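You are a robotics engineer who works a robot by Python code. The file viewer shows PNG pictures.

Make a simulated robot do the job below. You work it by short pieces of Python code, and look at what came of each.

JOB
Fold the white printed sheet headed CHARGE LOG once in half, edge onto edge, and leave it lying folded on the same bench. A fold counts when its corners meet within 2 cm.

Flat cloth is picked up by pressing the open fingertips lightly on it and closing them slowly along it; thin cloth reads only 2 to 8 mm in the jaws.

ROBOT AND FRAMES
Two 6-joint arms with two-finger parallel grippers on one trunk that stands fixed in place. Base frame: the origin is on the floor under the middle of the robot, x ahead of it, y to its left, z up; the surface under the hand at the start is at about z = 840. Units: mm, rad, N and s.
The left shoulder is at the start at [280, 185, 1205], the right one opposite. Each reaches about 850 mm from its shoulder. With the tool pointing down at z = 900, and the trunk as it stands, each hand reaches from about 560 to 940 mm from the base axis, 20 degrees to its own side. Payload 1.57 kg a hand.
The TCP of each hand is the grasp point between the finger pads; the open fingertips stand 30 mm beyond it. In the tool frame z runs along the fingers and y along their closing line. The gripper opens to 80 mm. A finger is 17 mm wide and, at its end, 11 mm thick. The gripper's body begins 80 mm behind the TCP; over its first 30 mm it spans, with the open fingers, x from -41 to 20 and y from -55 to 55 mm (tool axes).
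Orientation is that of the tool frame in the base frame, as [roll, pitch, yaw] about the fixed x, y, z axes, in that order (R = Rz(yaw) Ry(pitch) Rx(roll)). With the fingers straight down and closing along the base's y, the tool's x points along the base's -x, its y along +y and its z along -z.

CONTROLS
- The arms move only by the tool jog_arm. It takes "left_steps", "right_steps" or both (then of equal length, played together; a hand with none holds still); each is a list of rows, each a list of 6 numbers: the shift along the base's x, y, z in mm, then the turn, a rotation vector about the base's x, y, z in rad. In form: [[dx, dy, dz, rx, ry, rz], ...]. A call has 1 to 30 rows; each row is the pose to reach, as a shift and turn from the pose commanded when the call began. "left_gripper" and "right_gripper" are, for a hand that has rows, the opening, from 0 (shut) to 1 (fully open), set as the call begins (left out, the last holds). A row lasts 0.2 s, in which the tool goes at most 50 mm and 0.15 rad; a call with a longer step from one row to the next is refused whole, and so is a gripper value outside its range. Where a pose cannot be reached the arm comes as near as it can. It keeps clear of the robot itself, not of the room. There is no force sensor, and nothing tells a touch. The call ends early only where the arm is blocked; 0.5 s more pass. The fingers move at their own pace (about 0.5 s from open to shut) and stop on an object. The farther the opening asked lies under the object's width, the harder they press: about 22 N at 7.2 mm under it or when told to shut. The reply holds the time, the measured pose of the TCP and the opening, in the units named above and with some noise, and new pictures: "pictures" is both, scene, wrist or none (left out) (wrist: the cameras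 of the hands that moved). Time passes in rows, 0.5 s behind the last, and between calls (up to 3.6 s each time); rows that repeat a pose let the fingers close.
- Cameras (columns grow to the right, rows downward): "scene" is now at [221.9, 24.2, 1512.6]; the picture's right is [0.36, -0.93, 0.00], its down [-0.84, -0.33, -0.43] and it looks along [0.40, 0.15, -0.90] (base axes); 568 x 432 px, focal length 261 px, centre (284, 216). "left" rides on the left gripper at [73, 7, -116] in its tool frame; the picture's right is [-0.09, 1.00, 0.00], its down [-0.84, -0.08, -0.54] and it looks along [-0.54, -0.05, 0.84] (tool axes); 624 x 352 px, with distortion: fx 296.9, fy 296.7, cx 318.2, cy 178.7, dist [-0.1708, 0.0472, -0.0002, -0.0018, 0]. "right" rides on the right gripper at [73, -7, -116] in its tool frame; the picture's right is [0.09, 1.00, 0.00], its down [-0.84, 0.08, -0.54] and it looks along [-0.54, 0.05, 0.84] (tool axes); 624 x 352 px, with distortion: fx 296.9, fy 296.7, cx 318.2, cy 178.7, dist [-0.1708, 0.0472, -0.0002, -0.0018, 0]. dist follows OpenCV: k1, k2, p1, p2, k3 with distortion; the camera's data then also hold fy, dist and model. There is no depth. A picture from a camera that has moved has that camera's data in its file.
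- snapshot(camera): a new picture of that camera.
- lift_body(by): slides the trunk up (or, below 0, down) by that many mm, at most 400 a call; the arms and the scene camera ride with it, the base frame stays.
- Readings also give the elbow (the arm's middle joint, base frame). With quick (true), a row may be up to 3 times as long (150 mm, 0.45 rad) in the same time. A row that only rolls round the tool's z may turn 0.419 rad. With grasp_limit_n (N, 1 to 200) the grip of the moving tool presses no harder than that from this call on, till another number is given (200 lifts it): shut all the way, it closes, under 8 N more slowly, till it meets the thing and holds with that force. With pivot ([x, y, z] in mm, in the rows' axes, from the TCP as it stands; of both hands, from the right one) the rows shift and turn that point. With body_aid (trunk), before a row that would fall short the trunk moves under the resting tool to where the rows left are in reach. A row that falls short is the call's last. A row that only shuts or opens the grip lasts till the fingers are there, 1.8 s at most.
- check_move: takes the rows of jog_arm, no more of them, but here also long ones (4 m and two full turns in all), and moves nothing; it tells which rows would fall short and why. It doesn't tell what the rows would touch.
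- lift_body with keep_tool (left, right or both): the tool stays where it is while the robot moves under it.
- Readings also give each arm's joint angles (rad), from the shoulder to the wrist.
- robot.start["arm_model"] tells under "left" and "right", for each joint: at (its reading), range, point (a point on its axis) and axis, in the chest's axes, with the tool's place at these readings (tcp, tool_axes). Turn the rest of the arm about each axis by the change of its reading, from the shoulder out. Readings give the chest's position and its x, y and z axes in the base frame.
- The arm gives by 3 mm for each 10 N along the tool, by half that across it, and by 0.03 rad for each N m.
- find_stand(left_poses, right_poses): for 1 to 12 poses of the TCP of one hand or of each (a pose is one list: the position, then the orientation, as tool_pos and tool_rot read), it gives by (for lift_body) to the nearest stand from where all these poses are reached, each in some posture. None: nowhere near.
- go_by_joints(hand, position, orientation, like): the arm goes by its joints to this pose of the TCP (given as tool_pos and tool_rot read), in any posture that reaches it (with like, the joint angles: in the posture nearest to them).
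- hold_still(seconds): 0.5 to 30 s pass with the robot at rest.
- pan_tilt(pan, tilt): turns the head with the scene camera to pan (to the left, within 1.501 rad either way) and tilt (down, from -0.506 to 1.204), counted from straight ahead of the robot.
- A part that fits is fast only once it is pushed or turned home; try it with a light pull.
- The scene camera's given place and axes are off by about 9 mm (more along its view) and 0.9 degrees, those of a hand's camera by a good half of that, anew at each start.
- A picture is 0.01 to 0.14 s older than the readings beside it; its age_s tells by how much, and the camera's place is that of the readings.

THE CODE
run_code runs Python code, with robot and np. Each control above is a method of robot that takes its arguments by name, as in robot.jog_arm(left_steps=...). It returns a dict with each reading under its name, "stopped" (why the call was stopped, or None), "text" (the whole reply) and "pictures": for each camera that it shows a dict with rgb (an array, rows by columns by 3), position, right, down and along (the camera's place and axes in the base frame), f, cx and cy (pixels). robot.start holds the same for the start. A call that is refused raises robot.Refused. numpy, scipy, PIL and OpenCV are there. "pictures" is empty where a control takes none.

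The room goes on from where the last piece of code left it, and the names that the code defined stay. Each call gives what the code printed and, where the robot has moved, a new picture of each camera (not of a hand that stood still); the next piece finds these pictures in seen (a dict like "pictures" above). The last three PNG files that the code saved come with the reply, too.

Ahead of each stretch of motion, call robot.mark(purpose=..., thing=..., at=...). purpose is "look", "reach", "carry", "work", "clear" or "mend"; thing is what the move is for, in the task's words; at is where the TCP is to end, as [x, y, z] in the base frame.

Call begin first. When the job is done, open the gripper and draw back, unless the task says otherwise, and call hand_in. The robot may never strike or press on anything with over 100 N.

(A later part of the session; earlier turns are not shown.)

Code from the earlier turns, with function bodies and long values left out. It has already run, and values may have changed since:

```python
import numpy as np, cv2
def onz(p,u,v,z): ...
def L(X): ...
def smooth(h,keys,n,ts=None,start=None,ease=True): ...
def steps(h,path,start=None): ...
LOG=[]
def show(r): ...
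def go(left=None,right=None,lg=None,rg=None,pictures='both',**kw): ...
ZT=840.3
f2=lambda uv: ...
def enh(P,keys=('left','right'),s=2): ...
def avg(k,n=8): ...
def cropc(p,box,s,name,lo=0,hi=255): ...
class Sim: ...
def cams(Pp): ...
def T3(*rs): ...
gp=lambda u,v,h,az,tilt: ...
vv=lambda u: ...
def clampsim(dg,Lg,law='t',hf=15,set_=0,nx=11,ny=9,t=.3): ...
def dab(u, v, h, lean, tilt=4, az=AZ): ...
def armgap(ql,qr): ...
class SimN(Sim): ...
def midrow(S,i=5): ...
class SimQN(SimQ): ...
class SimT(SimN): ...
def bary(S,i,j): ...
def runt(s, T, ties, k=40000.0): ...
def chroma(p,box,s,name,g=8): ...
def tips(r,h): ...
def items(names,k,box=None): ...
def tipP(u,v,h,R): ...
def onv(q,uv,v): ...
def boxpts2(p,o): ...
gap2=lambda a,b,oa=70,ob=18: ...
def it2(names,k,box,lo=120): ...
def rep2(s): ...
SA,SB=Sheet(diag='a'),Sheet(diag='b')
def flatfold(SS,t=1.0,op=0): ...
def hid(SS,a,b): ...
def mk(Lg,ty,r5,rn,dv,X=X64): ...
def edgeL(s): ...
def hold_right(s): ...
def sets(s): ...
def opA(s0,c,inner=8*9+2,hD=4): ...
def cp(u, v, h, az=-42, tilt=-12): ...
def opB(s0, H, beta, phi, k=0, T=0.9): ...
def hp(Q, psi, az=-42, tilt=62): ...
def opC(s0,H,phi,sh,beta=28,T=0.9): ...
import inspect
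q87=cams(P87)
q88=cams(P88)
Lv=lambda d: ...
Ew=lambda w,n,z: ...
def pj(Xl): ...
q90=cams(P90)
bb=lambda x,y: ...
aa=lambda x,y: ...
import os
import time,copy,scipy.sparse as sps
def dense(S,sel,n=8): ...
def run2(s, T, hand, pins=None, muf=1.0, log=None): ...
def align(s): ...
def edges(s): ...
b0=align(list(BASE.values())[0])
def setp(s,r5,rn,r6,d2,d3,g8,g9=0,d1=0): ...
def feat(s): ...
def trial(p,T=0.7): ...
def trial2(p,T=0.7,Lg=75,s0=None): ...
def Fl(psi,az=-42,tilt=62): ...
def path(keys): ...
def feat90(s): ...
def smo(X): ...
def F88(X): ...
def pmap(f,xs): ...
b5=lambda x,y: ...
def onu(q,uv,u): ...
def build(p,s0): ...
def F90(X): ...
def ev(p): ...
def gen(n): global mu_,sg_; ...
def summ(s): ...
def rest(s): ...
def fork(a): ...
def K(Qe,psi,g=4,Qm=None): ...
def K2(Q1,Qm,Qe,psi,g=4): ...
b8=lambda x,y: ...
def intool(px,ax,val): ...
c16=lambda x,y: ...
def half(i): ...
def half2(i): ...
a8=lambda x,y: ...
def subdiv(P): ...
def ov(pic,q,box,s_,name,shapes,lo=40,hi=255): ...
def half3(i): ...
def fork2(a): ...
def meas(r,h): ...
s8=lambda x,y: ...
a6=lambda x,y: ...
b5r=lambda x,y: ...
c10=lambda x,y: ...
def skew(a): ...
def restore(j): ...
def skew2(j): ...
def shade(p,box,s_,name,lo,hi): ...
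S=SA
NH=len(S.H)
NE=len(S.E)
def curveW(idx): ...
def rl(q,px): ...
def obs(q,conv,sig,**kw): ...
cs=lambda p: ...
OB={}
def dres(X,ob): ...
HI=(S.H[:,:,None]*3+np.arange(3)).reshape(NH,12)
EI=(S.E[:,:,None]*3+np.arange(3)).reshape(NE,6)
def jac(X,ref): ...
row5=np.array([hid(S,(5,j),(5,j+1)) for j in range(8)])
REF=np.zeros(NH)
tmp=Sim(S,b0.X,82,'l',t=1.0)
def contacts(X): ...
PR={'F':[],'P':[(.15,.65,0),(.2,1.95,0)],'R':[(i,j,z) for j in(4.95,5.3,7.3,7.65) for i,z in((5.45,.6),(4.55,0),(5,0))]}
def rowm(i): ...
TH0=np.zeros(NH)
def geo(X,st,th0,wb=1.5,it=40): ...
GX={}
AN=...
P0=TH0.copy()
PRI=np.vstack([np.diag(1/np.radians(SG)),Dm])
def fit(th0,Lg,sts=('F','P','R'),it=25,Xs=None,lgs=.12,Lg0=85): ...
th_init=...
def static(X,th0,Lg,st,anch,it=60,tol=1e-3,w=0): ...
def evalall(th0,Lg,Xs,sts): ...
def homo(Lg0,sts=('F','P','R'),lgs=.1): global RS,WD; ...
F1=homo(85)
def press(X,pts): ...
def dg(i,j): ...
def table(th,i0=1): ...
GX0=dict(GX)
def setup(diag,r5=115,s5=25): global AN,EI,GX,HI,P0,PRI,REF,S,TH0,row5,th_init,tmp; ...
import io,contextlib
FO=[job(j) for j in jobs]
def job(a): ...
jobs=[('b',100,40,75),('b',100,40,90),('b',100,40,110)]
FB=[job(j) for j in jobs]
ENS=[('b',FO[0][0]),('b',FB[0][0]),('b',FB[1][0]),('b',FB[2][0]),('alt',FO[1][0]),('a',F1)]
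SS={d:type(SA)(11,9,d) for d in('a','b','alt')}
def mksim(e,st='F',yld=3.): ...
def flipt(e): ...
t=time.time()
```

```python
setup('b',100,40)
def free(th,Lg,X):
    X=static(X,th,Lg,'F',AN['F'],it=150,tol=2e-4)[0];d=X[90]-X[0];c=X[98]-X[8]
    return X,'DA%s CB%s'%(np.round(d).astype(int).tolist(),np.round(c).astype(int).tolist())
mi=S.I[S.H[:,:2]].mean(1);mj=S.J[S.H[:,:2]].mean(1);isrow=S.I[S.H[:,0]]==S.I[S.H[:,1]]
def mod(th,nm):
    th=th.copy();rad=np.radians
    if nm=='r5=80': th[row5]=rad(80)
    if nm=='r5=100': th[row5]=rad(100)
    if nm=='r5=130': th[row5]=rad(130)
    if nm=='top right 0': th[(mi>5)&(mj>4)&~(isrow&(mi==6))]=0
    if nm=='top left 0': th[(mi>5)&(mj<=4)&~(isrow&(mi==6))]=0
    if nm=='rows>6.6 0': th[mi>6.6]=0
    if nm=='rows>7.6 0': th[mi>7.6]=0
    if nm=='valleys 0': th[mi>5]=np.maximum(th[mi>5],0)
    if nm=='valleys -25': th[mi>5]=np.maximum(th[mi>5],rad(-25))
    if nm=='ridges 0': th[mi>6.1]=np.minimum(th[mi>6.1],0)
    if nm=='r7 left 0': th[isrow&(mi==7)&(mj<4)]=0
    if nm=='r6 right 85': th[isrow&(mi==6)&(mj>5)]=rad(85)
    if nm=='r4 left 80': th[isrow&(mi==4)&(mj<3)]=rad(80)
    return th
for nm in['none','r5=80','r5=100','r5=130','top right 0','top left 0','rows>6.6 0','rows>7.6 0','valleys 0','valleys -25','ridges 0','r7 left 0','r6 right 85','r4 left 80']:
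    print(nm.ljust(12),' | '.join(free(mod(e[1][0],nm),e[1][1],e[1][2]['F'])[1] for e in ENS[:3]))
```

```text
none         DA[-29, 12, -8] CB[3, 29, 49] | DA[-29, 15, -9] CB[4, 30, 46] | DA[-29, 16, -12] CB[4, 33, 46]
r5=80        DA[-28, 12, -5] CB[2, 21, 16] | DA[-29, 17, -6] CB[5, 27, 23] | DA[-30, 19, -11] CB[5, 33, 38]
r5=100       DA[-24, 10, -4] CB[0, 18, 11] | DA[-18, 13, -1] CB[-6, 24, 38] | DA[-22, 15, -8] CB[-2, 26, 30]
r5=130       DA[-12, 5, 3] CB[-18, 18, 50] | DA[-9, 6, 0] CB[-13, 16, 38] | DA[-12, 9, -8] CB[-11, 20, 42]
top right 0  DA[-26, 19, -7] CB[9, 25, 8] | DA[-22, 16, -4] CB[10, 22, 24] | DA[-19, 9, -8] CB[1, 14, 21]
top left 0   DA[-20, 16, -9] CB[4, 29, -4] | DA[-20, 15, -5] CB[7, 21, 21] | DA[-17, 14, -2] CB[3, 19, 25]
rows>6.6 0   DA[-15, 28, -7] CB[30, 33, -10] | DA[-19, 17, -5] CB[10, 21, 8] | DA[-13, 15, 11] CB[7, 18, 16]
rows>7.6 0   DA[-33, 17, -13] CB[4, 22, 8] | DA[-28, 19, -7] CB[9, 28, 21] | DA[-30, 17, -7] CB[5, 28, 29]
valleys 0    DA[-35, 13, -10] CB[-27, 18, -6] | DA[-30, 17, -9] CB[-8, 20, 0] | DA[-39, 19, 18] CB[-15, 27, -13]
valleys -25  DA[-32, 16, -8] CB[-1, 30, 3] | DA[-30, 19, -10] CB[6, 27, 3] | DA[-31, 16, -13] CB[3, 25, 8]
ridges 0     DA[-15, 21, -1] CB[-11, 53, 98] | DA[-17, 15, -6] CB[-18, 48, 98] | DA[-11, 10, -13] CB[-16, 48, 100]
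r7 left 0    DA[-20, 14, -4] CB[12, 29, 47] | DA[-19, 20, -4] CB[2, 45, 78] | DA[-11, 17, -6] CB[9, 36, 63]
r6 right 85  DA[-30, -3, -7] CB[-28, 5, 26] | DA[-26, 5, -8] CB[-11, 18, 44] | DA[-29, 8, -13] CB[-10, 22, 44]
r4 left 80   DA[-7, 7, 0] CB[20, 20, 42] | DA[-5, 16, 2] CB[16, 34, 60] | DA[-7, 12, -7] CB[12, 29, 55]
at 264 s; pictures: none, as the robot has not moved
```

```python
OB['S']=obs(q87[0],f2,1.5,A=(741,294),D=(714,283),C=(384,697),tf=[(694,310),(671,344),(643,384),(614,420),(586,454),(557,489),(529,523),(501,556),(440,632)],bf=[(700,343),(660,389),(620,434),(577,483),(537,527)],bl=[(680,240),(560,140),(490,80)],tl=[(545,137),(500,103),(460,70)],fo=[(422,34),(375,98),(330,172),(285,262),(248,333),(162,481)],tr=[(200,520),(244,580)])\
 +obs(q88[0],f2,1.5,A=(577,310),D=(639,324),tf=[(623,290),(612,260),(605,227),(604,187),(607,153),(615,117),(628,70),(640,30),(649,0)],bf=[(579,283),(583,247),(582,207),(577,167),(570,123),(564,73),(562,33),(562,0)],tl=[(641,280),(647,245),(660,212),(678,193),(700,184),(735,180)],bl=[(610,260)])\
 +obs(q88[1],f2,1.5,D=(1038,656),tl=[(1039,600),(1043,540),(1052,505),(1065,487),(1100,468),(1125,438),(1140,400),(1146,370)],fo=[(462,285),(620,302),(800,312),(900,318),(1000,330),(1143,353)],tr=[(463,500),(468,568)])
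b5p=lambda p:b5(*p)
OB['T']=obs(q90[0],b5p,1.5,A=(192,858),D=(555,1028),bf=[(175,720),(155,560),(135,320),(112,0)],tf=[(440,895),(330,735),(270,610),(238,480),(227,300),(230,0)],tl=[(537,940),(535,860),(550,790),(650,685),(745,638),(870,608)])\
 +obs(q90[1],f2,1.5,D=(1024,680),tl=[(1036,629),(1044,597),(1057,566),(1074,537),(1089,521),(1123,499),(1150,455),(1160,425),(1165,385)],fo=[(462,285),(620,302),(800,312),(900,320),(1000,337),(1163,368)],tr=[(465,500),(471,568)])
PR['S']=[(i,j,z) for j in(4.85,5.2,7.2,7.55) for i,z in((5.35,.6),(4.65,0),(5,0))];PR['T']=PR['S']+[(.4,1.1,0),(9.9,1.6,18)]
def priors(r5,s5,sgtop,sgbot,sg4,extra=None,sm=14):
    global P0,PRI,TH0
    P0=np.zeros(NH);P0[row5]=np.radians(r5);mi=S.I[S.H[:,:2]].mean(1);SG=np.where(mi>5,sgtop,sgbot).astype(float);SG[rowm(4)]=sg4;SG[rowm(6)]=max(sg4,sgtop);SG[row5]=s5
    if extra is not None: SG=extra(SG)
    key={(tuple(sorted(h[:2]))):n for n,h in enumerate(S.H)};Dm=[]
    for n,h in enumerate(S.H):
        a,b=sorted(h[:2]);d=b-a;m=key.get((b,b+d))
        if m is not None and (S.J[b+d]-S.J[b])==(S.J[b]-S.J[a]): v=np.zeros(NH);v[n]=1;v[m]=-1;Dm.append(v/np.radians(4 if n in row5 else sm))
    PRI=np.vstack([np.diag(1/np.radians(SG)),np.array(Dm)]);return SG,np.array(Dm)
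def jobpre(a):
    global th_init,GX
    d,Lg0=a;b=io.StringIO()
    with contextlib.redirect_stdout(b):
        setup(d,100,40);XR=b0.X.copy()
        for st in'ST': GX[st]=geo(XR,st,TH0,wb=3)[0];AN[st]=([50,52,41,43,59,61],GX[st][[50,52,41,43,59,61],:2])
        g=[round(np.sqrt((dres(GX[st],OB[st])[0]**2).mean()),2) for st in'ST']
        mi=S.I[S.H[:,:2]].mean(1);mj=S.J[S.H[:,:2]].mean(1)
        priors(90,50,7,7,30,extra=lambda SG:np.where((mi>6.9)&(mj<3.6),35,SG))
        th_init=(jac(GX['S'],REF)[0]+jac(GX['T'],REF)[0])/2*((mi>6.9)&(mj<3.6));th_init[row5]=np.radians(100);th_init[rowm(4)]=th_init[rowm(6)]=.4
        F=homo(Lg0,sts=('S','T'),lgs=.002)
    return F,str(g)+b.getvalue().strip().split('\n')[-1]+'\n'+table(F[0],2)
t=time.time();jobs=[('b',62),('b',75),('b',95),('a',75)];FP=[jobpre(j) for j in jobs]
for j,o in zip(jobs,FP): print(j,o[1])
print(time.time()-t)
```

```text
('b', 62) [np.float64(0.54), np.float64(0.6)]cost 702 rms [np.float64(1.26), np.float64(3.17)] Lg 62.0
r2    7    7    6    3    1    2    2    2 |d  10   7   9   2  11   4   2   0 |c  -1  -2   1  -2  -2   0   1
r3    6    7    6    7    4    1   -1   -3 |d  10   6   3   2  -2  -2  -5  -7 |c  -2   0   0   2   1   1   2
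r4   69   61   50   39   31   23   24   28 |d   1  -1  -3  -5  -7  -2  -3   0 |c   0   1   2   3   3   0   1
r5   84   84   84   85   86   86   86   86 |d  -7  -3   0  -4  -4  -7   0  -1 |c   2   1   2   1   0   2   0
r6   10   19   30   30   29   20   14   11 |d   2  13  -9   1 -20  -1  -3  -8 |c   0  -6   3  -1   2   3   0
r7    5    4    4    4    1    0   -2   -3 |d  39 -18   8 -46  -6  -7 -11  -8 |c  -3 -23   2  -1   3   4   2
r8  -79  -72  -61  -38  -10   -5   -2    0 |d -18   7 -31 -20  -7  -7  -4   1 |c  -9 -30  -8  -1   3   2   0
r9  -67  -56  -42  -25   -6   -3   -2   -2 |d  20 -16 -21 -19  -7  -1   2   6 |c -16 -37 -15  -1   3   1   0
('b', 75) [np.float64(0.54), np.float64(0.6)]cost 762 rms [np.float64(2.02), np.float64(2.73)] Lg 75.0
r2    9    9    8    7    5    2    2    2 |d   4   3   7   3   1   4   2   0 |c  -1   0   0   0   0  -1   0
r3    7    7    6    5    4    2    0   -2 |d   4   3   0  -2  -1  -4  -5  -7 |c  -1   1   1   1   2   1   2
r4   70   65   57   45   30   20   18   21 |d   0  -3  -5  -6  -8  -2  -3  -1 |c   1   2   2   3   3   0   1
r5   94   94   94   96   98   99   99   99 |d  -8  -5  -1  -2  -3  -6  -2  -1 |c   3   2   2   1  -1   2   1
r6   10   17   26   29   33   27   23   18 |d   2  11   0   3 -15  -4  -4  -9 |c  -1  -3   1  -2   0   3   2
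r7   -3    1    3    0   -1   -1   -1   -2 |d  34  -1  -4 -40  -6  -5  -9  -3 |c  -8 -13   4  -2   1   3   3
r8  -65  -63  -53  -31   -7   -4   -2   -1 |d  -9  -2 -20 -16  -7  -7  -1   8 |c -11 -20  -5  -2   1   2   2
r9  -59  -49  -36  -22   -5   -2   -1   -1 |d  15  -5 -15 -14  -6   2   8   7 |c -17 -27 -11  -3   1   1   2
('b', 95) [np.float64(0.54), np.float64(0.6)]cost 707 rms [np.float64(1.53), np.float64(3.16)] Lg 95.0
r2   11   10    9    7    6    6    6    6 |d   3  -1   2   2   0   0  -1  -1 |c   1   1   2   1   2   0  -1
r3    8    9    8    6    5    4    2    1 |d   1  -2  -1  -3  -3  -5  -4  -3 |c   0   3   3   3   3   1   0
r4   59   58   54   43   26   11    7    7 |d  -3  -2  -6  -8  -9  -4  -2  -1 |c   0   3   3   4   4   1   0
r5   99   99  100  102  104  106  107  107 |d  -7  -6  -3  -3  -3  -6  -2  -1 |c   2   2   2   1  -2   2   1
r6    9   16   23   28   32   29   24   19 |d  -2   3  -1   1 -14  -5  -5 -11 |c   0  -1   2  -2  -1   2   3
r7   -2    6   11    7    2    0    1    2 |d  27   9  -3 -38  -9  -4  -7   0 |c -10 -14   2  -2  -1   2   1
r8  -65  -63  -51  -28   -4    0    1    2 |d   0  -2 -25 -21  -7  -5   1   9 |c -11 -23  -9  -3   0   1   1
r9  -59  -50  -39  -22   -4   -1   -1   -1 |d  10 -15 -15 -11  -4   3   8   8 |c -16 -29 -18  -4   0   0   1
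('a', 75) [np.float64(0.49), np.float64(0.54)]cost 287 rms [np.float64(1.05), np.float64(1.53)] Lg 75.0
r2    8    9    9   10    8    6    4    2 |d  -2  -1  -4  -2  -2  -2  -2   0 |c   2   1   2   1   2   0   1
r3    5    5    4    3    3    2    2    2 |d  -3  -1   0   0  -1  -1  -1  -1 |c   1   1   1   0   1   0   0
r4   47   40   30   19   10    5    3    3 |d   1   1   2   3   2   0  -1  -1 |c   0   0  -1  -1   0   0   0
r5   69   69   69   70   72   73   74   75 |d   8   5   2   2  -1   2   0  -5 |c  -1  -1   0   0  -1   0   2
r6  -14   -1   11   19   16    9    1   -4 |d   0  -2   1  -2   5   1   5   2 |c   3   0   1  -2  -2  -1   2
r7   29   27   18    6   -2   -3   -3   -3 |d -52   0   5  15   4   3   2   6 |c   8  -8  -5  -4  -2  -1   1
r8  -50  -57  -55  -40  -10   -5   -4   -4 |d -28 -18   7   6   2   2   1   3 |c   0 -15  -7  -3  -1  -1   1
r9  -41  -39  -36  -27   -9   -6   -3   -2 |d -11 -31   2  10   6   0  -1  -4 |c  -3 -20  -9  -4  -1   1   3
79.15879487991333
at 264 s; pictures: none, as the robot has not moved
```

```python
import textwrap
src=textwrap.dedent(inspect.getsource(type(SA).__init__)).replace("t=diag if diag!='alt' else 'ab'[(i+j)%2]","t={'alt':'ab'[(i+j)%2],'alt2':'ba'[(i+j)%2],'rows':'ab'[i%2],'rows2':'ba'[i%2],'cols':'ab'[j%2],'cols2':'ba'[j%2]}.get(diag,diag)")
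ns=dict(globals());exec(src,ns);type(SA).__init__=ns['__init__']
def jobpost(a):
    global th_init
    d,Lg0=a;b=io.StringIO()
    with contextlib.redirect_stdout(b):
        setup(d,100,40);priors(75,30,28,7,30,sm=22);th_init[row5]=np.radians(75);F=homo(Lg0,lgs=.002)
    return F,b.getvalue().strip().split('\n')[-1]+'\n'+table(F[0],4)
t=time.time()
for d in('alt','alt2'):
    o=jobpre((d,72));print(d,'pre',o[1].split('\n')[0]);print('\n'.join(o[1].split('\n')[3:]));FP.append(o)
FQ={}
for d in('alt','alt2'):
    FQ[d]=jobpost((d,72));print(d,'post',FQ[d][1])
print(time.time()-t)
```

```text
alt pre [np.float64(0.51), np.float64(0.57)]cost 447 rms [np.float64(1.35), np.float64(2.2)] Lg 72.1
r4   38   38   36   31   21   17   18   18 |d   0  -3   2  -5   6  -2   0   0 |c   0   0   0   0   0   0   0
r5   83   82   81   82   82   83   84   85 |d  -8   6  -1   4  -2   4   0  -3 |c   1   0   1   0  -2   0   1
r6   -3    0   10   12   15   14   11   10 |d  -4  11   4   2   4  -6   4 -10 |c   0  -3   1  -2  -3   2   1
r7    8    7    6    2    0   -1   -1   -2 |d  35  -2   2  13 -11   2 -13   4 |c  -4  -6   0  -3  -1   2   2
r8  -56  -54  -50  -36   -9   -5   -3   -2 |d -26  -3   2 -21   5 -10   0  10 |c  -5  -4  -2  -4   0   1   3
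r9  -44  -36  -29  -19   -5   -1   -1    1 |d   0 -36 -21   5  -9   1  10  -3 |c  -3  -4  -5  -4   0   1   4
alt2 pre [np.float64(0.52), np.float64(0.57)]cost 260 rms [np.float64(0.91), np.float64(1.39)] Lg 72.0
r4   59   52   43   29   21   16   14   14 |d   0   0  -3   5  -5   3  -1   0 |c   0   1   0   0   2   0   0
r5   86   86   86   87   88   88   88   88 |d  10  -3   2  -1   5  -6   3   0 |c   0   1   0  -1  -1   1   0
r6    3   13   19   26   25   18   11    1 |d  -1   3   6  -1 -15   3  -5   5 |c   2  -1  -1  -1   0   1   1
r7   13   11    6    4    0   -1   -1   -2 |d -46  11  11 -44   2  -7   3  -3 |c   6  -9  -6  -2   1   1   1
r8  -55  -60  -52  -32   -8   -3   -2    0 |d   3 -20 -34   6  -8   2  -1  -1 |c   4 -19 -12  -3   0   1   3
r9  -45  -42  -34  -24   -7   -4   -1   -1 |d -26 -14  -4 -16   2   1  -1   9 |c   4 -32 -14  -3   0   1   3
alt post cost 821 rms [np.float64(2.04), np.float64(1.55), np.float64(1.22)] Lg 72.1
r4   -7   -1   11   17   17   16   16   15 |d  -6   5  -1   2   1   2  -8  15 |c   0   0   0   1  -1   1  -1
r5   61   59   57   53   49   46   43   43 |d  16 -10   2  14 -12  45  55 -57 |c  -3   0  -4   6 -15  13 -10
r6   12   15   23   28   42   44   42   42 |d -43   7 -21 -10 -13  18  20 -65 |c  -5   1  -7  14 -15  44 -10
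r7   32   28   27   22   17    9    0  -13 |d  -1 -30 -19 -17  -7 -31 -80   8 |c  -5  -1  -8  13  -1  46   4
r8  -16  -19  -25  -29  -32  -28  -22  -19 |d -16 -18  -3 -12  -4 -33 -14 -18 |c -15  -4 -15   6   3  17   8
r9  -25  -44  -51  -53  -50  -39  -31  -18 |d -17  66  -1  22  -2  -6   4 -20 |c -41  -6 -24   2   1  11   5
alt2 post cost 1527 rms [np.float64(2.25), np.float64(2.95), np.float64(2.03)] Lg 71.7
r4  -11   -6    2   19   22   17   14   10 |d   7  -7   9  -7   0   1  12  -6 |c   1   0   0   0   2  -2  -1
r5   58   57   55   51   48   45   44   43 |d -41  16  -3   1  35  34  12  33 |c   3   0   1  12  -6 -10  -2
r6   24   25   26   28   28   26   16  -11 |d  16 -41   8   8  11  27   1  62 |c   7  -2  -2  12   8  -8  -9
r7   39   39   37   28    3  -14  -42  -50 |d -27  15 -23 -11  45 -42  35 -25 |c   8  -8  -7   0  10   1  -8
r8  -21  -25  -34  -58  -59  -32  -17   10 |d  13  -9 -28  33 -16  17  -7 -12 |c  10 -18 -22   1   3   6   6
r9  -32  -34  -39  -40  -31  -26  -17  -14 |d  17 -16  48 -24  10   2  -9  14 |c  11 -37 -26  17   2  14  11
84.89541530609131
at 264 s; pictures: none, as the robot has not moved
```

```python
import itertools
ENS=[('b',FO[0][0]),('b',FB[0][0]),('alt',FO[1][0]),('alt',FQ['alt'][0]),('a',F1),('alt2',FQ['alt2'][0])]
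def use(d):
    global S,HI,EI,row5,REF,tmp
    if d not in SS: SS[d]=type(SA)(11,9,d)
    S=SS[d];HI=(S.H[:,:,None]*3+np.arange(3)).reshape(NH,12);EI=(S.E[:,:,None]*3+np.arange(3)).reshape(NE,6);row5=rowm(5);REF=np.zeros(NH);REF[row5]=2.3;tmp=Sim(S,b0.X,82,'l',t=1.0)
def gaps(e,cre,val=72):
    d,(th,Lg,Xs)=e;use(d);th=th.copy()
    for i,half in cre: k=rowm(i)[4*half:4*half+4];th[k]=np.maximum(th[k],np.radians(val))
    X=static(Xs['F'],th,Lg,'F',AN['F'],it=60,tol=1e-3)[0];return X[90]-X[0],X[98]-X[8],X[:,2].max()
opts=[(i,h) for i in(3,4,5,6,7,8) for h in(0,1)]
combos=[c for n in(1,2) for c in itertools.combinations(opts,n)]+[((4,0),(4,1),(6,0),(6,1)),((4,0),(4,1),(5,0),(5,1),(6,0),(6,1)),((4,0),(5,1),(6,1)),((4,0),(5,1),(7,1)),((4,0),(4,1),(7,1)),((4,0),(4,1),(6,1)),((4,0),(4,1),(5,1),(7,1)),((4,0),(4,1),(8,1)),((4,0),(5,1),(8,1))]
def cj(c):
    return [gaps(e,c) for e in ENS[:4]]
t=time.time();CO=pmap(cj,combos);sc=[np.mean([max(np.linalg.norm(a),np.linalg.norm(b)) for a,b,h in o]) for o in CO]
for k in np.argsort(sc)[:10]: print(combos[k],round(sc[k]),[(np.round(a).astype(int).tolist(),np.round(b).astype(int).tolist()) for a,b,h in CO[k]])
print(time.time()-t)
```

```text
((4, 0), (5, 1), (8, 1)) 19 [([-18, 6, -1], [1, 12, -3]), ([-8, 10, 4], [11, 16, 19]), ([-7, 6, 7], [9, 9, 1]), ([4, 7, 6], [13, 10, -8])]
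((4, 0), (5, 1), (6, 1)) 27 [([-21, 3, -3], [-8, 10, 21]), ([-9, -1, 0], [-2, 11, 42]), ([-23, 5, -1], [-3, 15, 32]), ([2, -5, 2], [4, 0, -3])]
((3, 0), (6, 1)) 28 [([-19, 2, -4], [0, 11, 24]), ([-8, 2, 1], [13, 14, 37]), ([-21, 4, 0], [4, 13, 24]), ([8, -4, 1], [14, 1, -7])]
((3, 0), (8, 1)) 32 [([-22, 11, -5], [17, 20, 9]), ([-3, 13, 7], [25, 19, 13]), ([1, 12, 9], [30, 18, -12]), ([4, 9, 6], [21, 13, -13])]
((3, 0), (5, 1)) 32 [([-21, 11, -2], [9, 20, -6]), ([1, 12, 4], [22, 21, 25]), ([-3, 12, 10], [27, 19, -11]), ([-2, 13, -8], [24, 19, -4])]
((4, 0), (8, 1)) 32 [([-7, 4, 0], [14, 13, 33]), ([-6, 11, 3], [15, 20, 35]), ([-9, 13, 7], [20, 19, 11]), ([3, 7, 5], [16, 10, -4])]
((4, 0), (4, 1), (5, 1), (7, 1)) 33 [([0, 2, 2], [16, 9, 13]), ([-3, 14, 4], [22, 23, 21]), ([-8, 17, 11], [28, 24, -8]), ([15, 10, 3], [28, 14, 5])]
((5, 1), (8, 1)) 34 [([-32, 11, -6], [-4, 18, 16]), ([-28, 16, -6], [2, 24, 23]), ([-31, 11, -4], [-3, 17, 18]), ([-31, 18, -1], [4, 23, -4])]
((4, 0), (8, 0)) 36 [([-22, 13, -4], [15, 24, 17]), ([-30, 15, -6], [13, 24, 18]), ([-24, 19, -2], [23, 28, -9]), ([-34, 18, -2], [21, 28, -5])]
((4, 0), (5, 1), (7, 1)) 37 [([-13, -4, -1], [-4, 5, 26]), ([-14, 8, 1], [7, 19, 38]), ([-12, 10, 7], [12, 24, 47]), ([2, 9, -8], [18, 14, -3])]
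45.09404897689819
at 264 s; pictures: none, as the robot has not moved
```

```python
n=12
ls_=smooth('left',[gp(35,50,70,0,30),gp(50,52,32,0,30),gp(47,52,3.4,0,30)],n)
rs_=smooth('right',[gp(-80,-92,62,0,9),gp(-68,-86,46,0,9)],n)
print('gap',min(gap2(a,b,40,52) for a,b in zip(ls_,rs_)),steps('left',ls_))
robot.mark(purpose='mend',thing="the sheet's bottom layer",at=[float(x) for x in ls_[-1][0]])
r=go(left=ls_,right=rs_,lg=24/80,pictures=None)
P104={k:avg(k,4) for k in('left','right','scene')};q104=cams(P104)
enh(P104,s=1)
print('fold right end',[onv(q104[1],f2((512,322)),v) for v in(-130,)])
```

```text
gap 64.97174839777797 (np.float64(14.207816554610556), 5.0456806817827786e-17)
t 266.4 stopped None chest [279.7, -0.8, 1272.9]
left tip [39.96 52.49  5.07] err [-1.14  0.33  1.72] rot err mrad [ 5.72 -3.59 -1.22] open 23.6 q [0.309, 1.216, 0.0, 1.874, 0.4, 0.567, 0.052]
right tip [-75.19 -85.4   44.76] err [-1.25  0.41 -1.23] rot err mrad [ 6.51 -2.08 -0.96] open 52.1 q [-0.682, 1.016, 0.0, 1.941, -0.014, 0.34, -0.058]
fold right end [array([ -31.1, -130. ,  -29.7])]
at 267 s; pictures: scene, right, left, left.png, right.png
```

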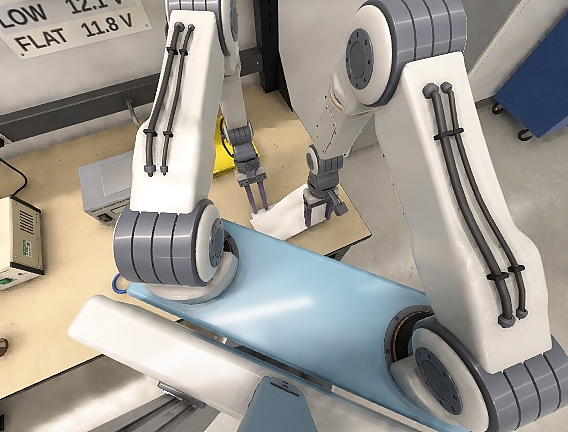

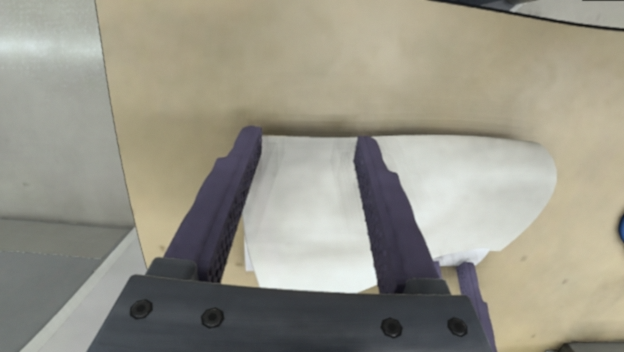

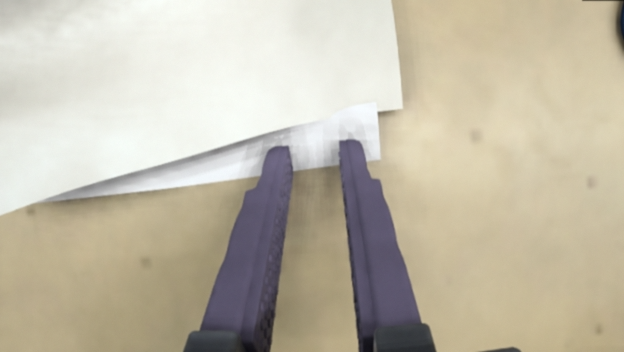

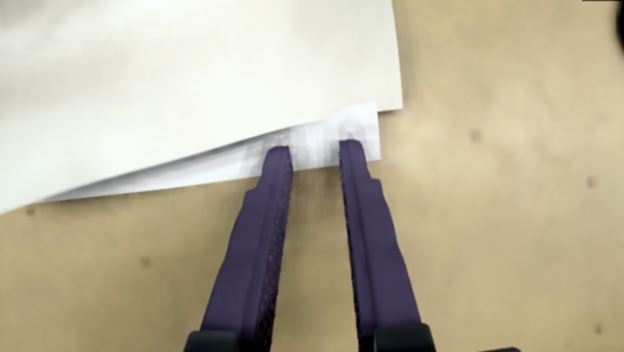

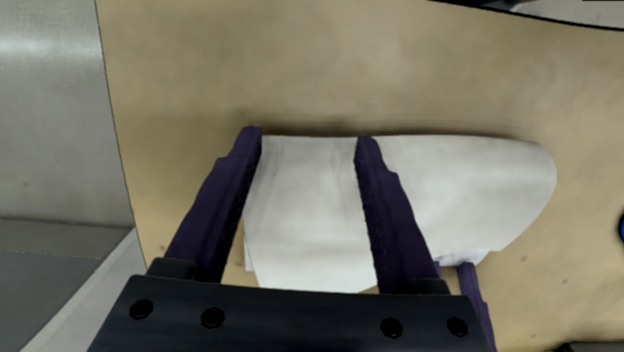

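```python
P104={k:avg(k,8) for k in('left','right','scene')};q104=cams(P104)
cropc(P104['left'],(290,70,420,170),8,'a.png',150,255);cropc(P104['right'],(420,215,530,290),9,'b.png',100,250)
print('D',T3((q104[0],(403,108.5)),(q104[1],(502,250))),'A',np.round(L(onz(q104[0],381,159,ZT+1))))
```

```text
D (array([21.7, 98.2,  8.9]), [0.4, 0.4]) A [46. 87.  1.]
at 267 s; pictures: a.png, b.png
```

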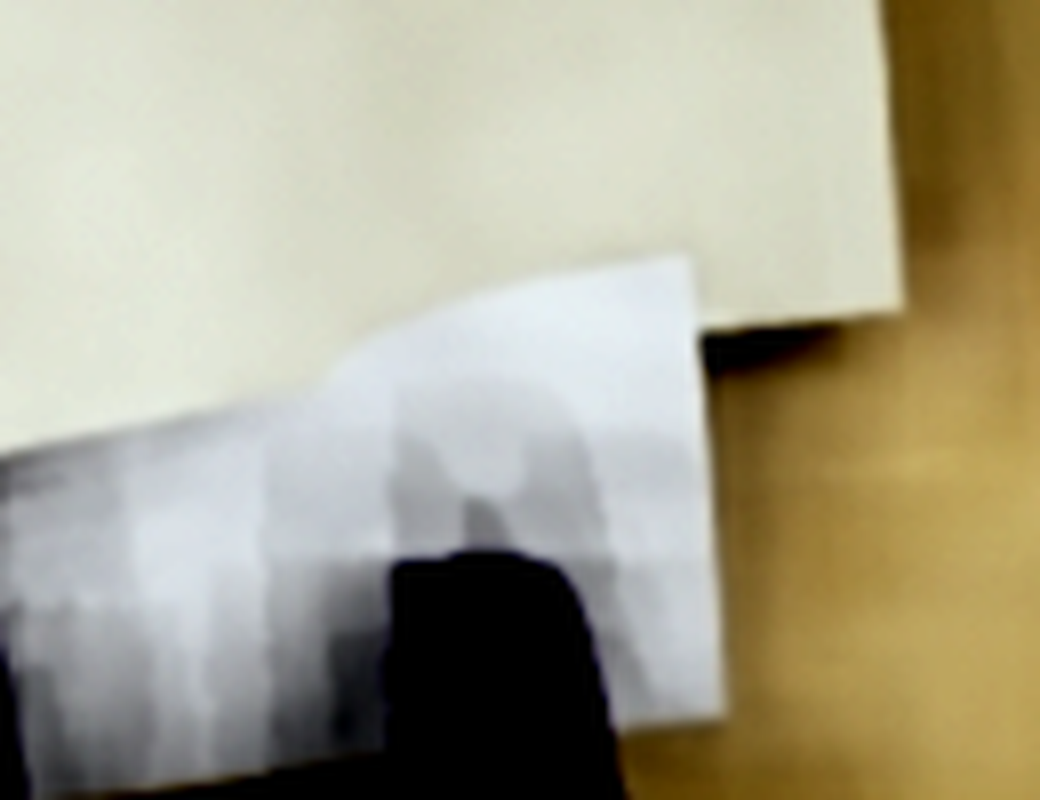

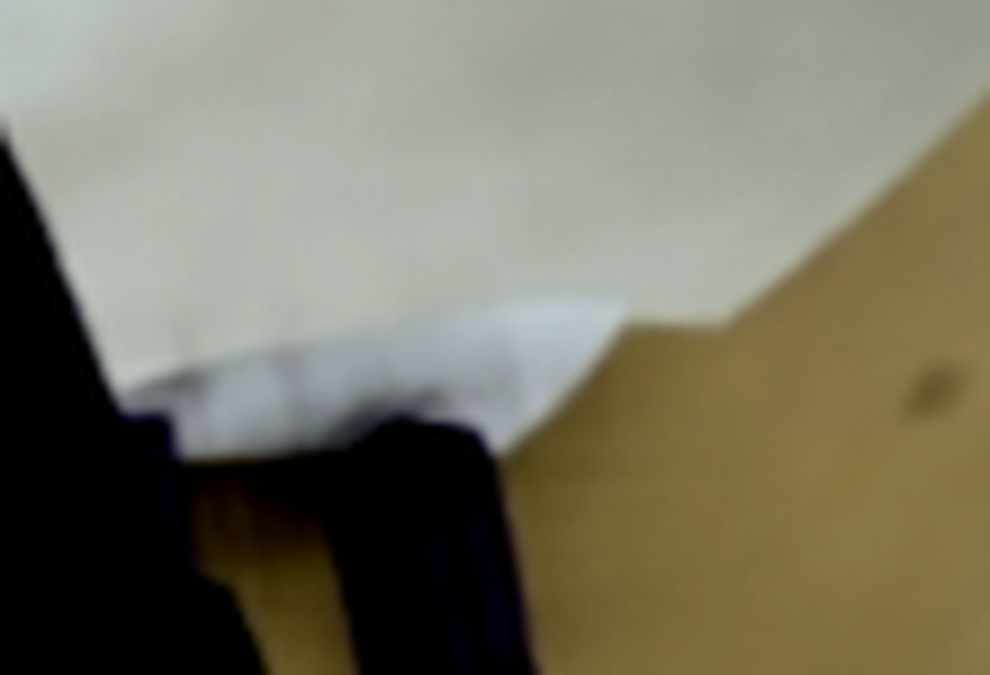

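```python
r=go(left=smooth('left',[gp(56,52,4.2,0,30)],4),pictures=None)
P105={k:avg(k,6) for k in('left','right','scene')};q105=cams(P105)
cropc(P105['left'],(270,50,430,180),6,'a.png',150,255)
```

```text
t 267.9 stopped None chest [279.7, -0.8, 1272.8]
left tip [48.07 51.51  5.3 ] err [-1.97 -0.62  1.12] rot err mrad [ 4.85 -1.59  0.27] open 23.6 q [0.318, 1.222, 0.0, 1.841, 0.377, 0.595, 0.068]
right tip [-75.12 -85.47  44.66] err [-1.18  0.34 -1.33] rot err mrad [ 6.51 -2.08 -0.96] open 52.1 q [-0.682, 1.016, 0.0, 1.941, -0.014, 0.34, -0.058]
at 268 s; pictures: scene, left, a.png
```

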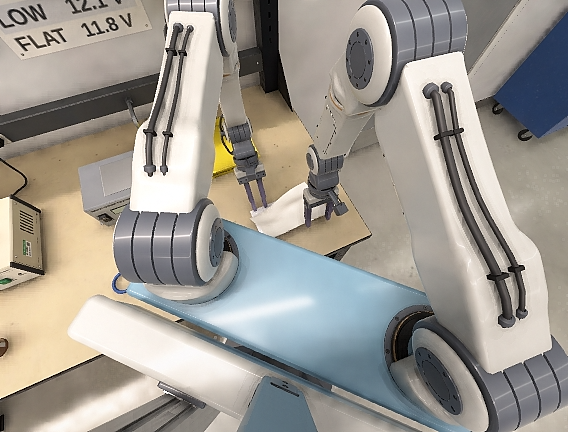

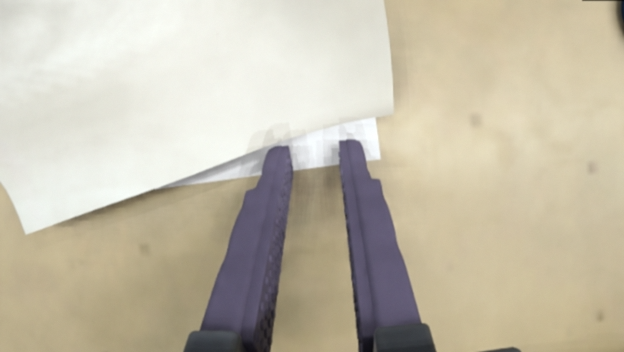

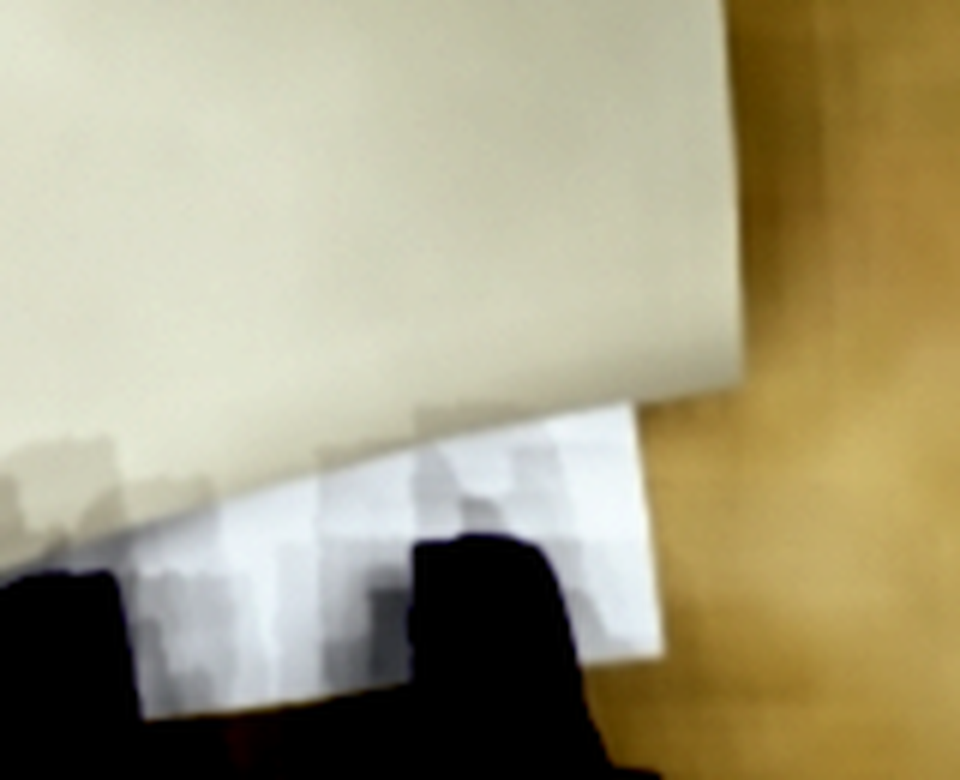

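```python
enh(P105,keys=('right',));cropc(P105['scene'],(240,170,340,255),10,'c.png',80,255)
print('A',np.round(L(onz(q105[0],381,159,ZT+1))),'D',np.round(L(onz(q105[0],393.6,114,ZT+2))))
```

```text
A [54. 84.  1.] D [31. 93.  2.]
at 268 s; pictures: right.png, c.png
```

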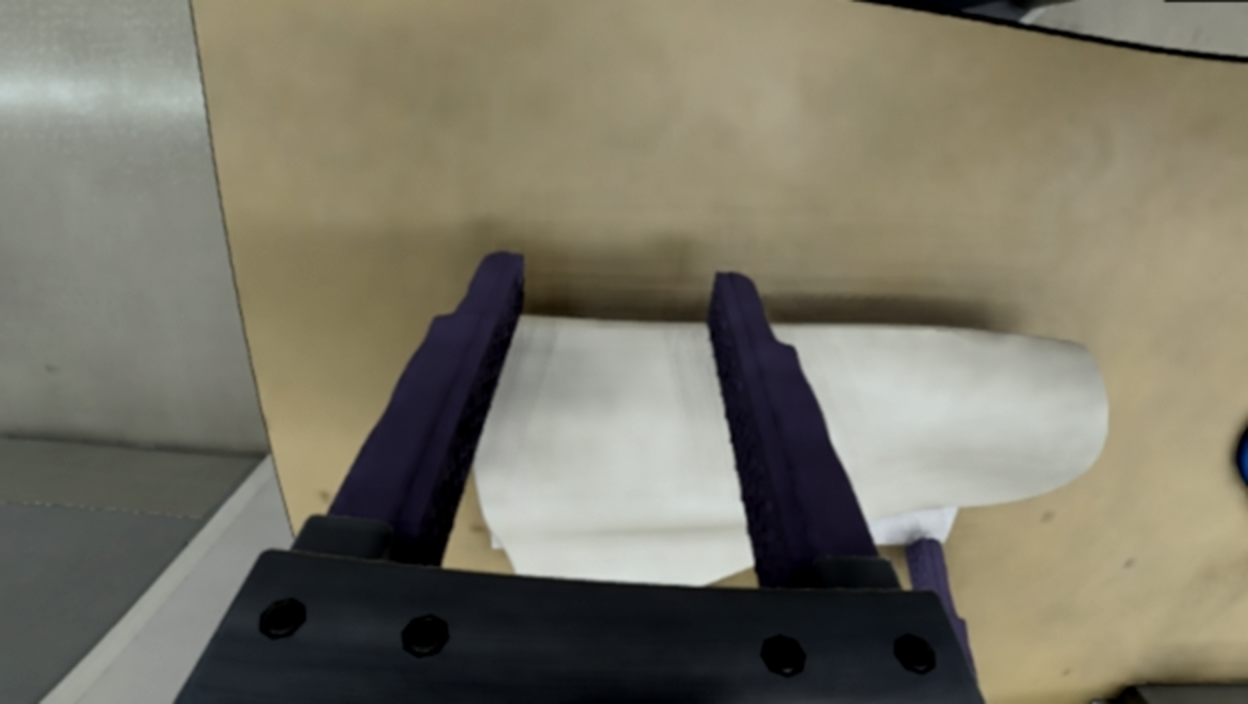

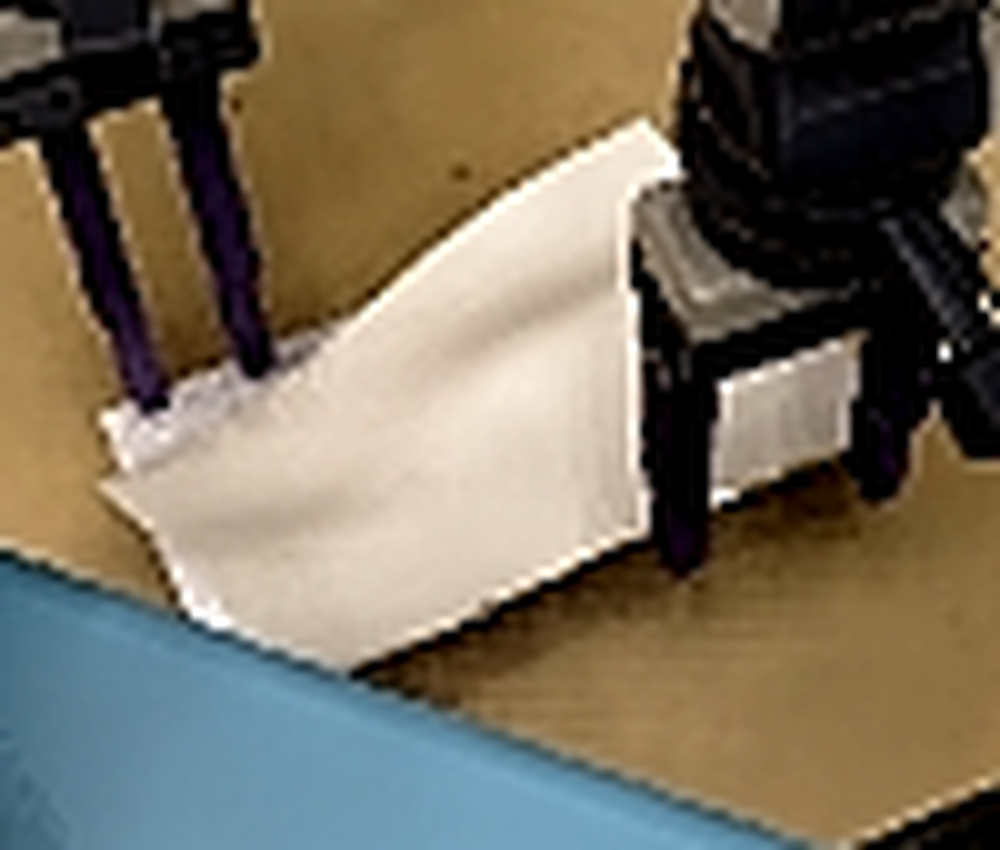

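```python
r=robot.hold_still(seconds=1.0);LOG.append(r);show(r)
P106={k:avg(k,6) for k in('left','right','scene')};q106=cams(P106)
enh(P106);cropc(P106['scene'],(240,170,340,255),10,'c.png',80,255)
```

```text
t 269.2 stopped None chest [279.7, -0.8, 1272.8]
left tip [48.22 51.37  5.3 ] err [-1.82 -0.75  1.12] rot err mrad [ 4.85 -1.59  0.27] open 23.5 q [0.318, 1.222, 0.0, 1.84, 0.377, 0.597, 0.068]
right tip [-75.12 -85.47  44.66] err [-1.18  0.34 -1.33] rot err mrad [ 6.51 -2.08 -0.96] open 52.1 q [-0.682, 1.016, 0.0, 1.941, -0.014, 0.34, -0.058]
at 269 s; pictures: scene, left.png, right.png, c.png
```

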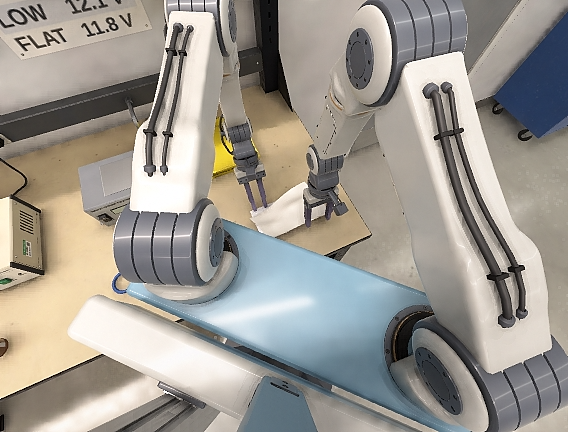

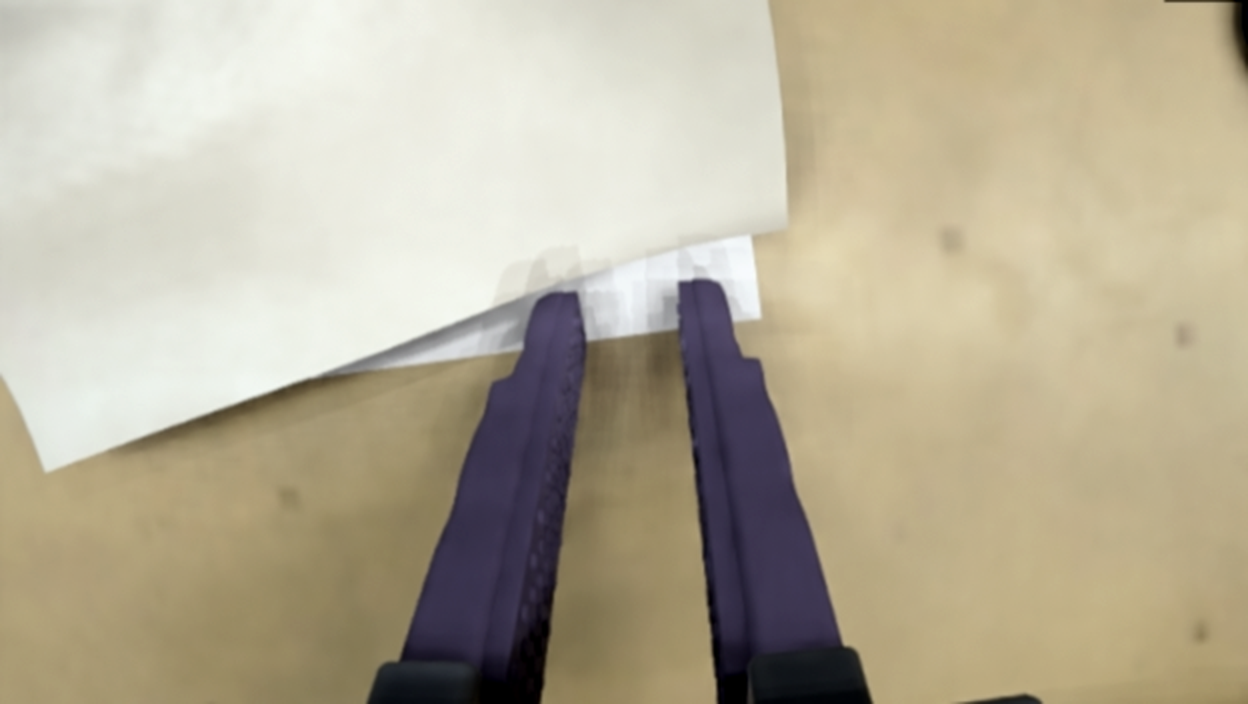

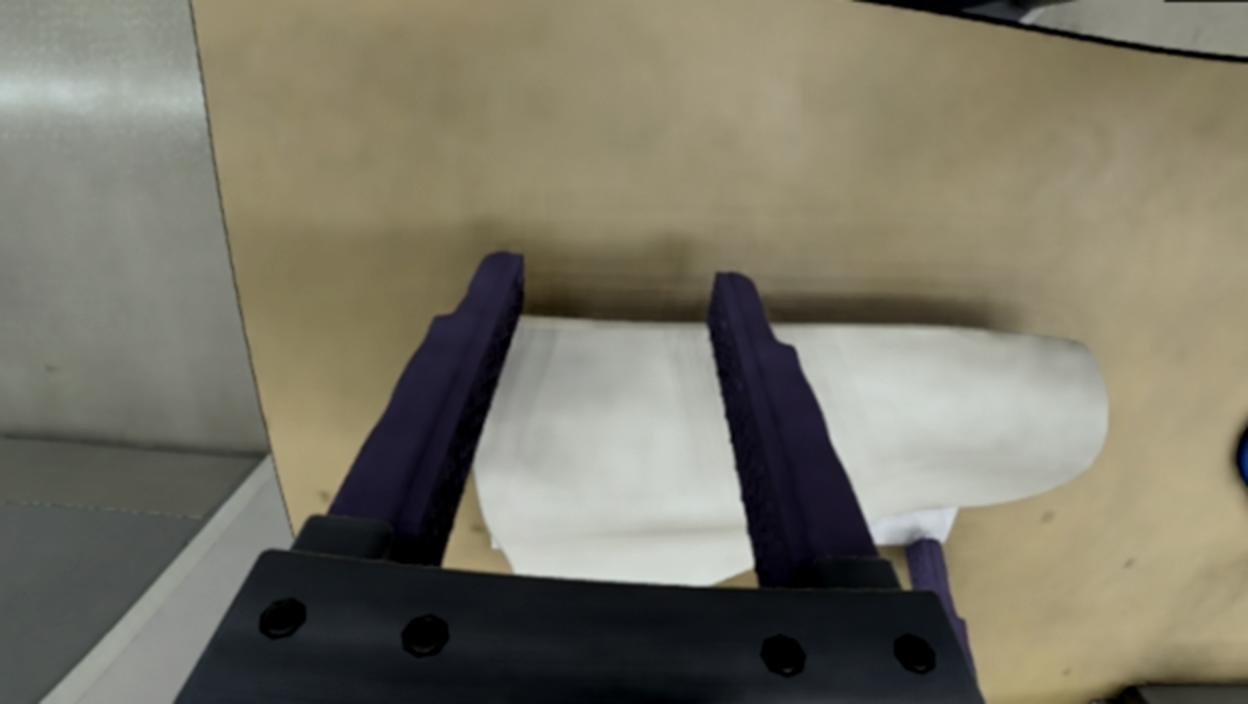

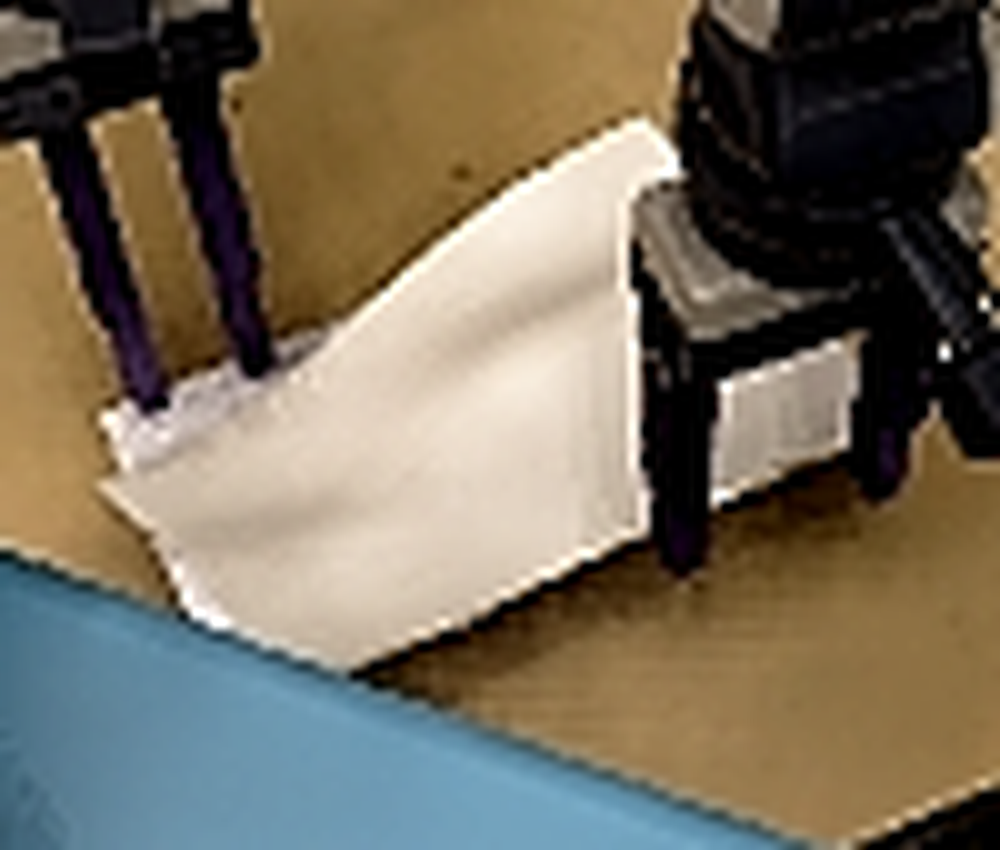

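```python
OB['Q']=obs(q106[0],f2,1.5,A=(762,319),C=(47,472),D=(789,228),tf=[(750,234),(680,247),(600,271),(520,300),(440,330),(350,366),(260,396),(160,431)],tl=[(786,170),(780,100),(772,30)],tr=[(25,420),(0,374)],bf=[(680,330),(585,342),(520,351),(420,364),(335,374)],bl=[(751,240)])\
 +obs(q106[1],f2,1.5,B=(492,548),tl=[(1010,502),(1050,490),(1085,473),(1103,448),(1109,410),(1103,375)],tf=[(955,508),(900,514),(870,519),(752,567),(712,584)],tr=[(475,470),(482,510),(497,537),(515,575)],fo=[(522,316),(620,321),(706,323),(790,324)],bf=[(880,545)],bl=[(950,530)])\
 +obs(q106[2],cs,2.2,A=(100,412),C=(643,118),D=(98,485),tf=[(140,472),(220,420),(300,362),(345,325),(420,255),(490,200),(560,158)],tl=[(130,512),(155,535),(172,570),(182,600)],fo=[(850,450),(715,505),(640,537)],bf=[(200,372),(320,328)])
PR['Q']=[(.03,.6,0),(.03,1.9,0)];setup('alt',100,20)
X0=GX['P']+[10,0,0];GQ,e=geo(X0,'Q',TH0,wb=3,it=80);print('rms',e);print(table(jac(GQ,REF)[0]));X=np.round(GQ.reshape(11,9,3)).astype(int)
print('left',X[:,0].tolist());print('mid',X[:,4].tolist());print('right',X[:,8].tolist())
X=np.round(GX['F'].reshape(11,9,3)).astype(int);print('F left',X[:,0].tolist());print('F mid',X[:,4].tolist());print('F right',X[:,8].tolist())
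```

```text
rms 0.5658161409863748
r1    6    3    3    1    1    1    1    1 |d   0   2  -1   2  -2   3  -2   3 |c  -1  -1   0   0   0   0   0
r2    1    1    1    1    2    2    3    3 |d   0  -2   1  -1   2  -1   3  -1 |c  -1   0   0   0   0  -1   0
r3    8   10   10   13   13   15   15   18 |d  -1  -2   1  -1   1   0   1   1 |c   1   0   0   0   0   0   0
r4   28   28   32   32   37   37   44   44 |d  -5   4  -5   5  -5   5  -6   7 |c   1   0   0   0   0   0   0
r5   93   92   92   93   93   96   96   99 |d   4  -4   5  -7   7  -8   8  -9 |c   0   0   1   0   1   0   1
r6   37   37   33   33   27   27   20   20 |d  -2   3   0   2  -2   3  -3  -1 |c   0  -1   1   1   1   0   1
r7   43   36   36   23   23   14   14   12 |d   3   6   0  17  -5   4  -1   0 |c  -6  -1 -10   1   1   0  -1
r8    9    9   10   10    7    7    6    6 |d   1   1   6  -9  16  -3   3   3 |c  -6  -2 -10   5   1   3  -1
r9    3    0    0   -1   -1    0    0   -8 |d  -1   4 -13   4  -9   9  -8   5 |c  -6  -2  -5   5  10   3   5
left [[54, 84, 0], [27, 83, 0], [-1, 82, 4], [-29, 81, 7], [-56, 80, 15], [-77, 79, 32], [-59, 81, 53], [-31, 84, 58], [-8, 87, 43], [12, 90, 23], [30, 92, 2]]
mid [[58, -24, 1], [30, -25, 2], [2, -26, 3], [-25, -27, 6], [-52, -28, 14], [-69, -29, 36], [-46, -26, 52], [-19, -23, 54], [8, -19, 45], [31, -15, 30], [54, -12, 15]]
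right [[62, -132, 8], [34, -133, 5], [6, -134, 4], [-22, -135, 4], [-48, -136, 13], [-59, -136, 39], [-32, -133, 45], [-4, -129, 45], [23, -125, 39], [49, -121, 30], [76, -116, 24]]
F left [[50, 82, 11], [22, 81, 5], [-6, 82, 3], [-34, 81, 1], [-62, 81, 0], [-90, 81, 3], [-81, 84, 29], [-56, 89, 40], [-29, 92, 32], [-4, 94, 20], [21, 95, 7]]
F mid [[51, -25, 6], [23, -26, 5], [-5, -26, 3], [-33, -26, 0], [-61, -27, 1], [-83, -26, 17], [-66, -22, 39], [-40, -17, 49], [-13, -13, 50], [14, -10, 41], [39, -8, 29]]
F right [[52, -133, 13], [24, -133, 9], [-4, -134, 6], [-31, -134, 2], [-59, -134, 7], [-73, -133, 31], [-48, -128, 43], [-24, -124, 56], [4, -119, 60], [31, -115, 57], [59, -111, 55]]
at 269 s; pictures: none, as the robot has not moved
```

```python
GX0['Q']=GQ;AN['Q']=([0,1,2],GQ[[0,1,2],:2])
def jobH(a):
    global th_init
    d,Lg0,sgd=a;b=io.StringIO()
    with contextlib.redirect_stdout(b):
        setup(d,100,40);mi=S.I[S.H[:,:2]].mean(1);isrow=S.I[S.H[:,0]]==S.I[S.H[:,1]]
        priors(78,10,35,8,25,extra=lambda SG:np.where(isrow,SG,np.where(mi>5,sgd,1.)),sm=14)
        th_init=th_init*isrow*(mi>5.5)*.7;th_init[row5]=np.radians(78);F=homo(Lg0,sts=('F','P','R','Q'),lgs=.002)
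    return F,b.getvalue().strip().split('\n')[-1].replace('np.float64','')+'\n'+'\n'.join(l if sgd>2 else l.split('|')[0] for l in table(F[0],3).split('\n'))
t=time.time();jobs=[('b',72,1.),('alt',72,1.),('a',72,1.)];FH={}
for j in jobs: FH[j]=jobH(j);print(j,FH[j][1])
print(time.time()-t)
```

```text
('b', 72, 1.0) cost 2645 rms [(2.2), (2.64), (3.16), (2.65)] Lg 72.1
r3    1    1    0    3   12   17   27   31 
r4   10   -8  -29  -49  -41  -23   -4    9 
r5   90   87   84   82   79   76   73   72 
r6   43   47   22  -37 -100 -137 -160 -164 
r7    4   62  112  115   74   19  -33  -67 
r8  -21  -31    0   51   82   67   22  -20 
r9   22   23   -7  -61  -89  -89  -66  -25 
('alt', 72, 1.0) cost 2383 rms [(1.47), (2.99), (2.53), (2.78)] Lg 71.9
r3    1    7    8    8    9   14   17   26 
r4   -4  -10  -22  -21   -5    3   18   20 
r5   79   76   73   68   68   72   73   71 
r6    2   12   42   46   21  -31 -138 -184 
r7   -2   76  111  108   71    8  -21   -8 
r8   45   13  -51  -96 -122  -99  -29    7 
r9   41   21  -16  -75  -90  -69  -41   -4 
('a', 72, 1.0) cost 2717 rms [(2.1), (3.04), (2.7), (2.72)] Lg 71.9
r3  -12  -12   -2   12   18   19   20   22 
r4  -18  -23  -20  -17   -1   17   39   54 
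r5   96   92   86   77   68   64   63   63 
r6   41   47   48   45   49   28  -52 -142 
r7   81  105  123  117   67  -24  -89 -118 
r8   42    7  -50  -97 -114  -92  -36   13 
r9   27   -2  -69 -111 -112  -84  -31   27 
104.40182328224182
at 269 s; pictures: none, as the robot has not moved
```

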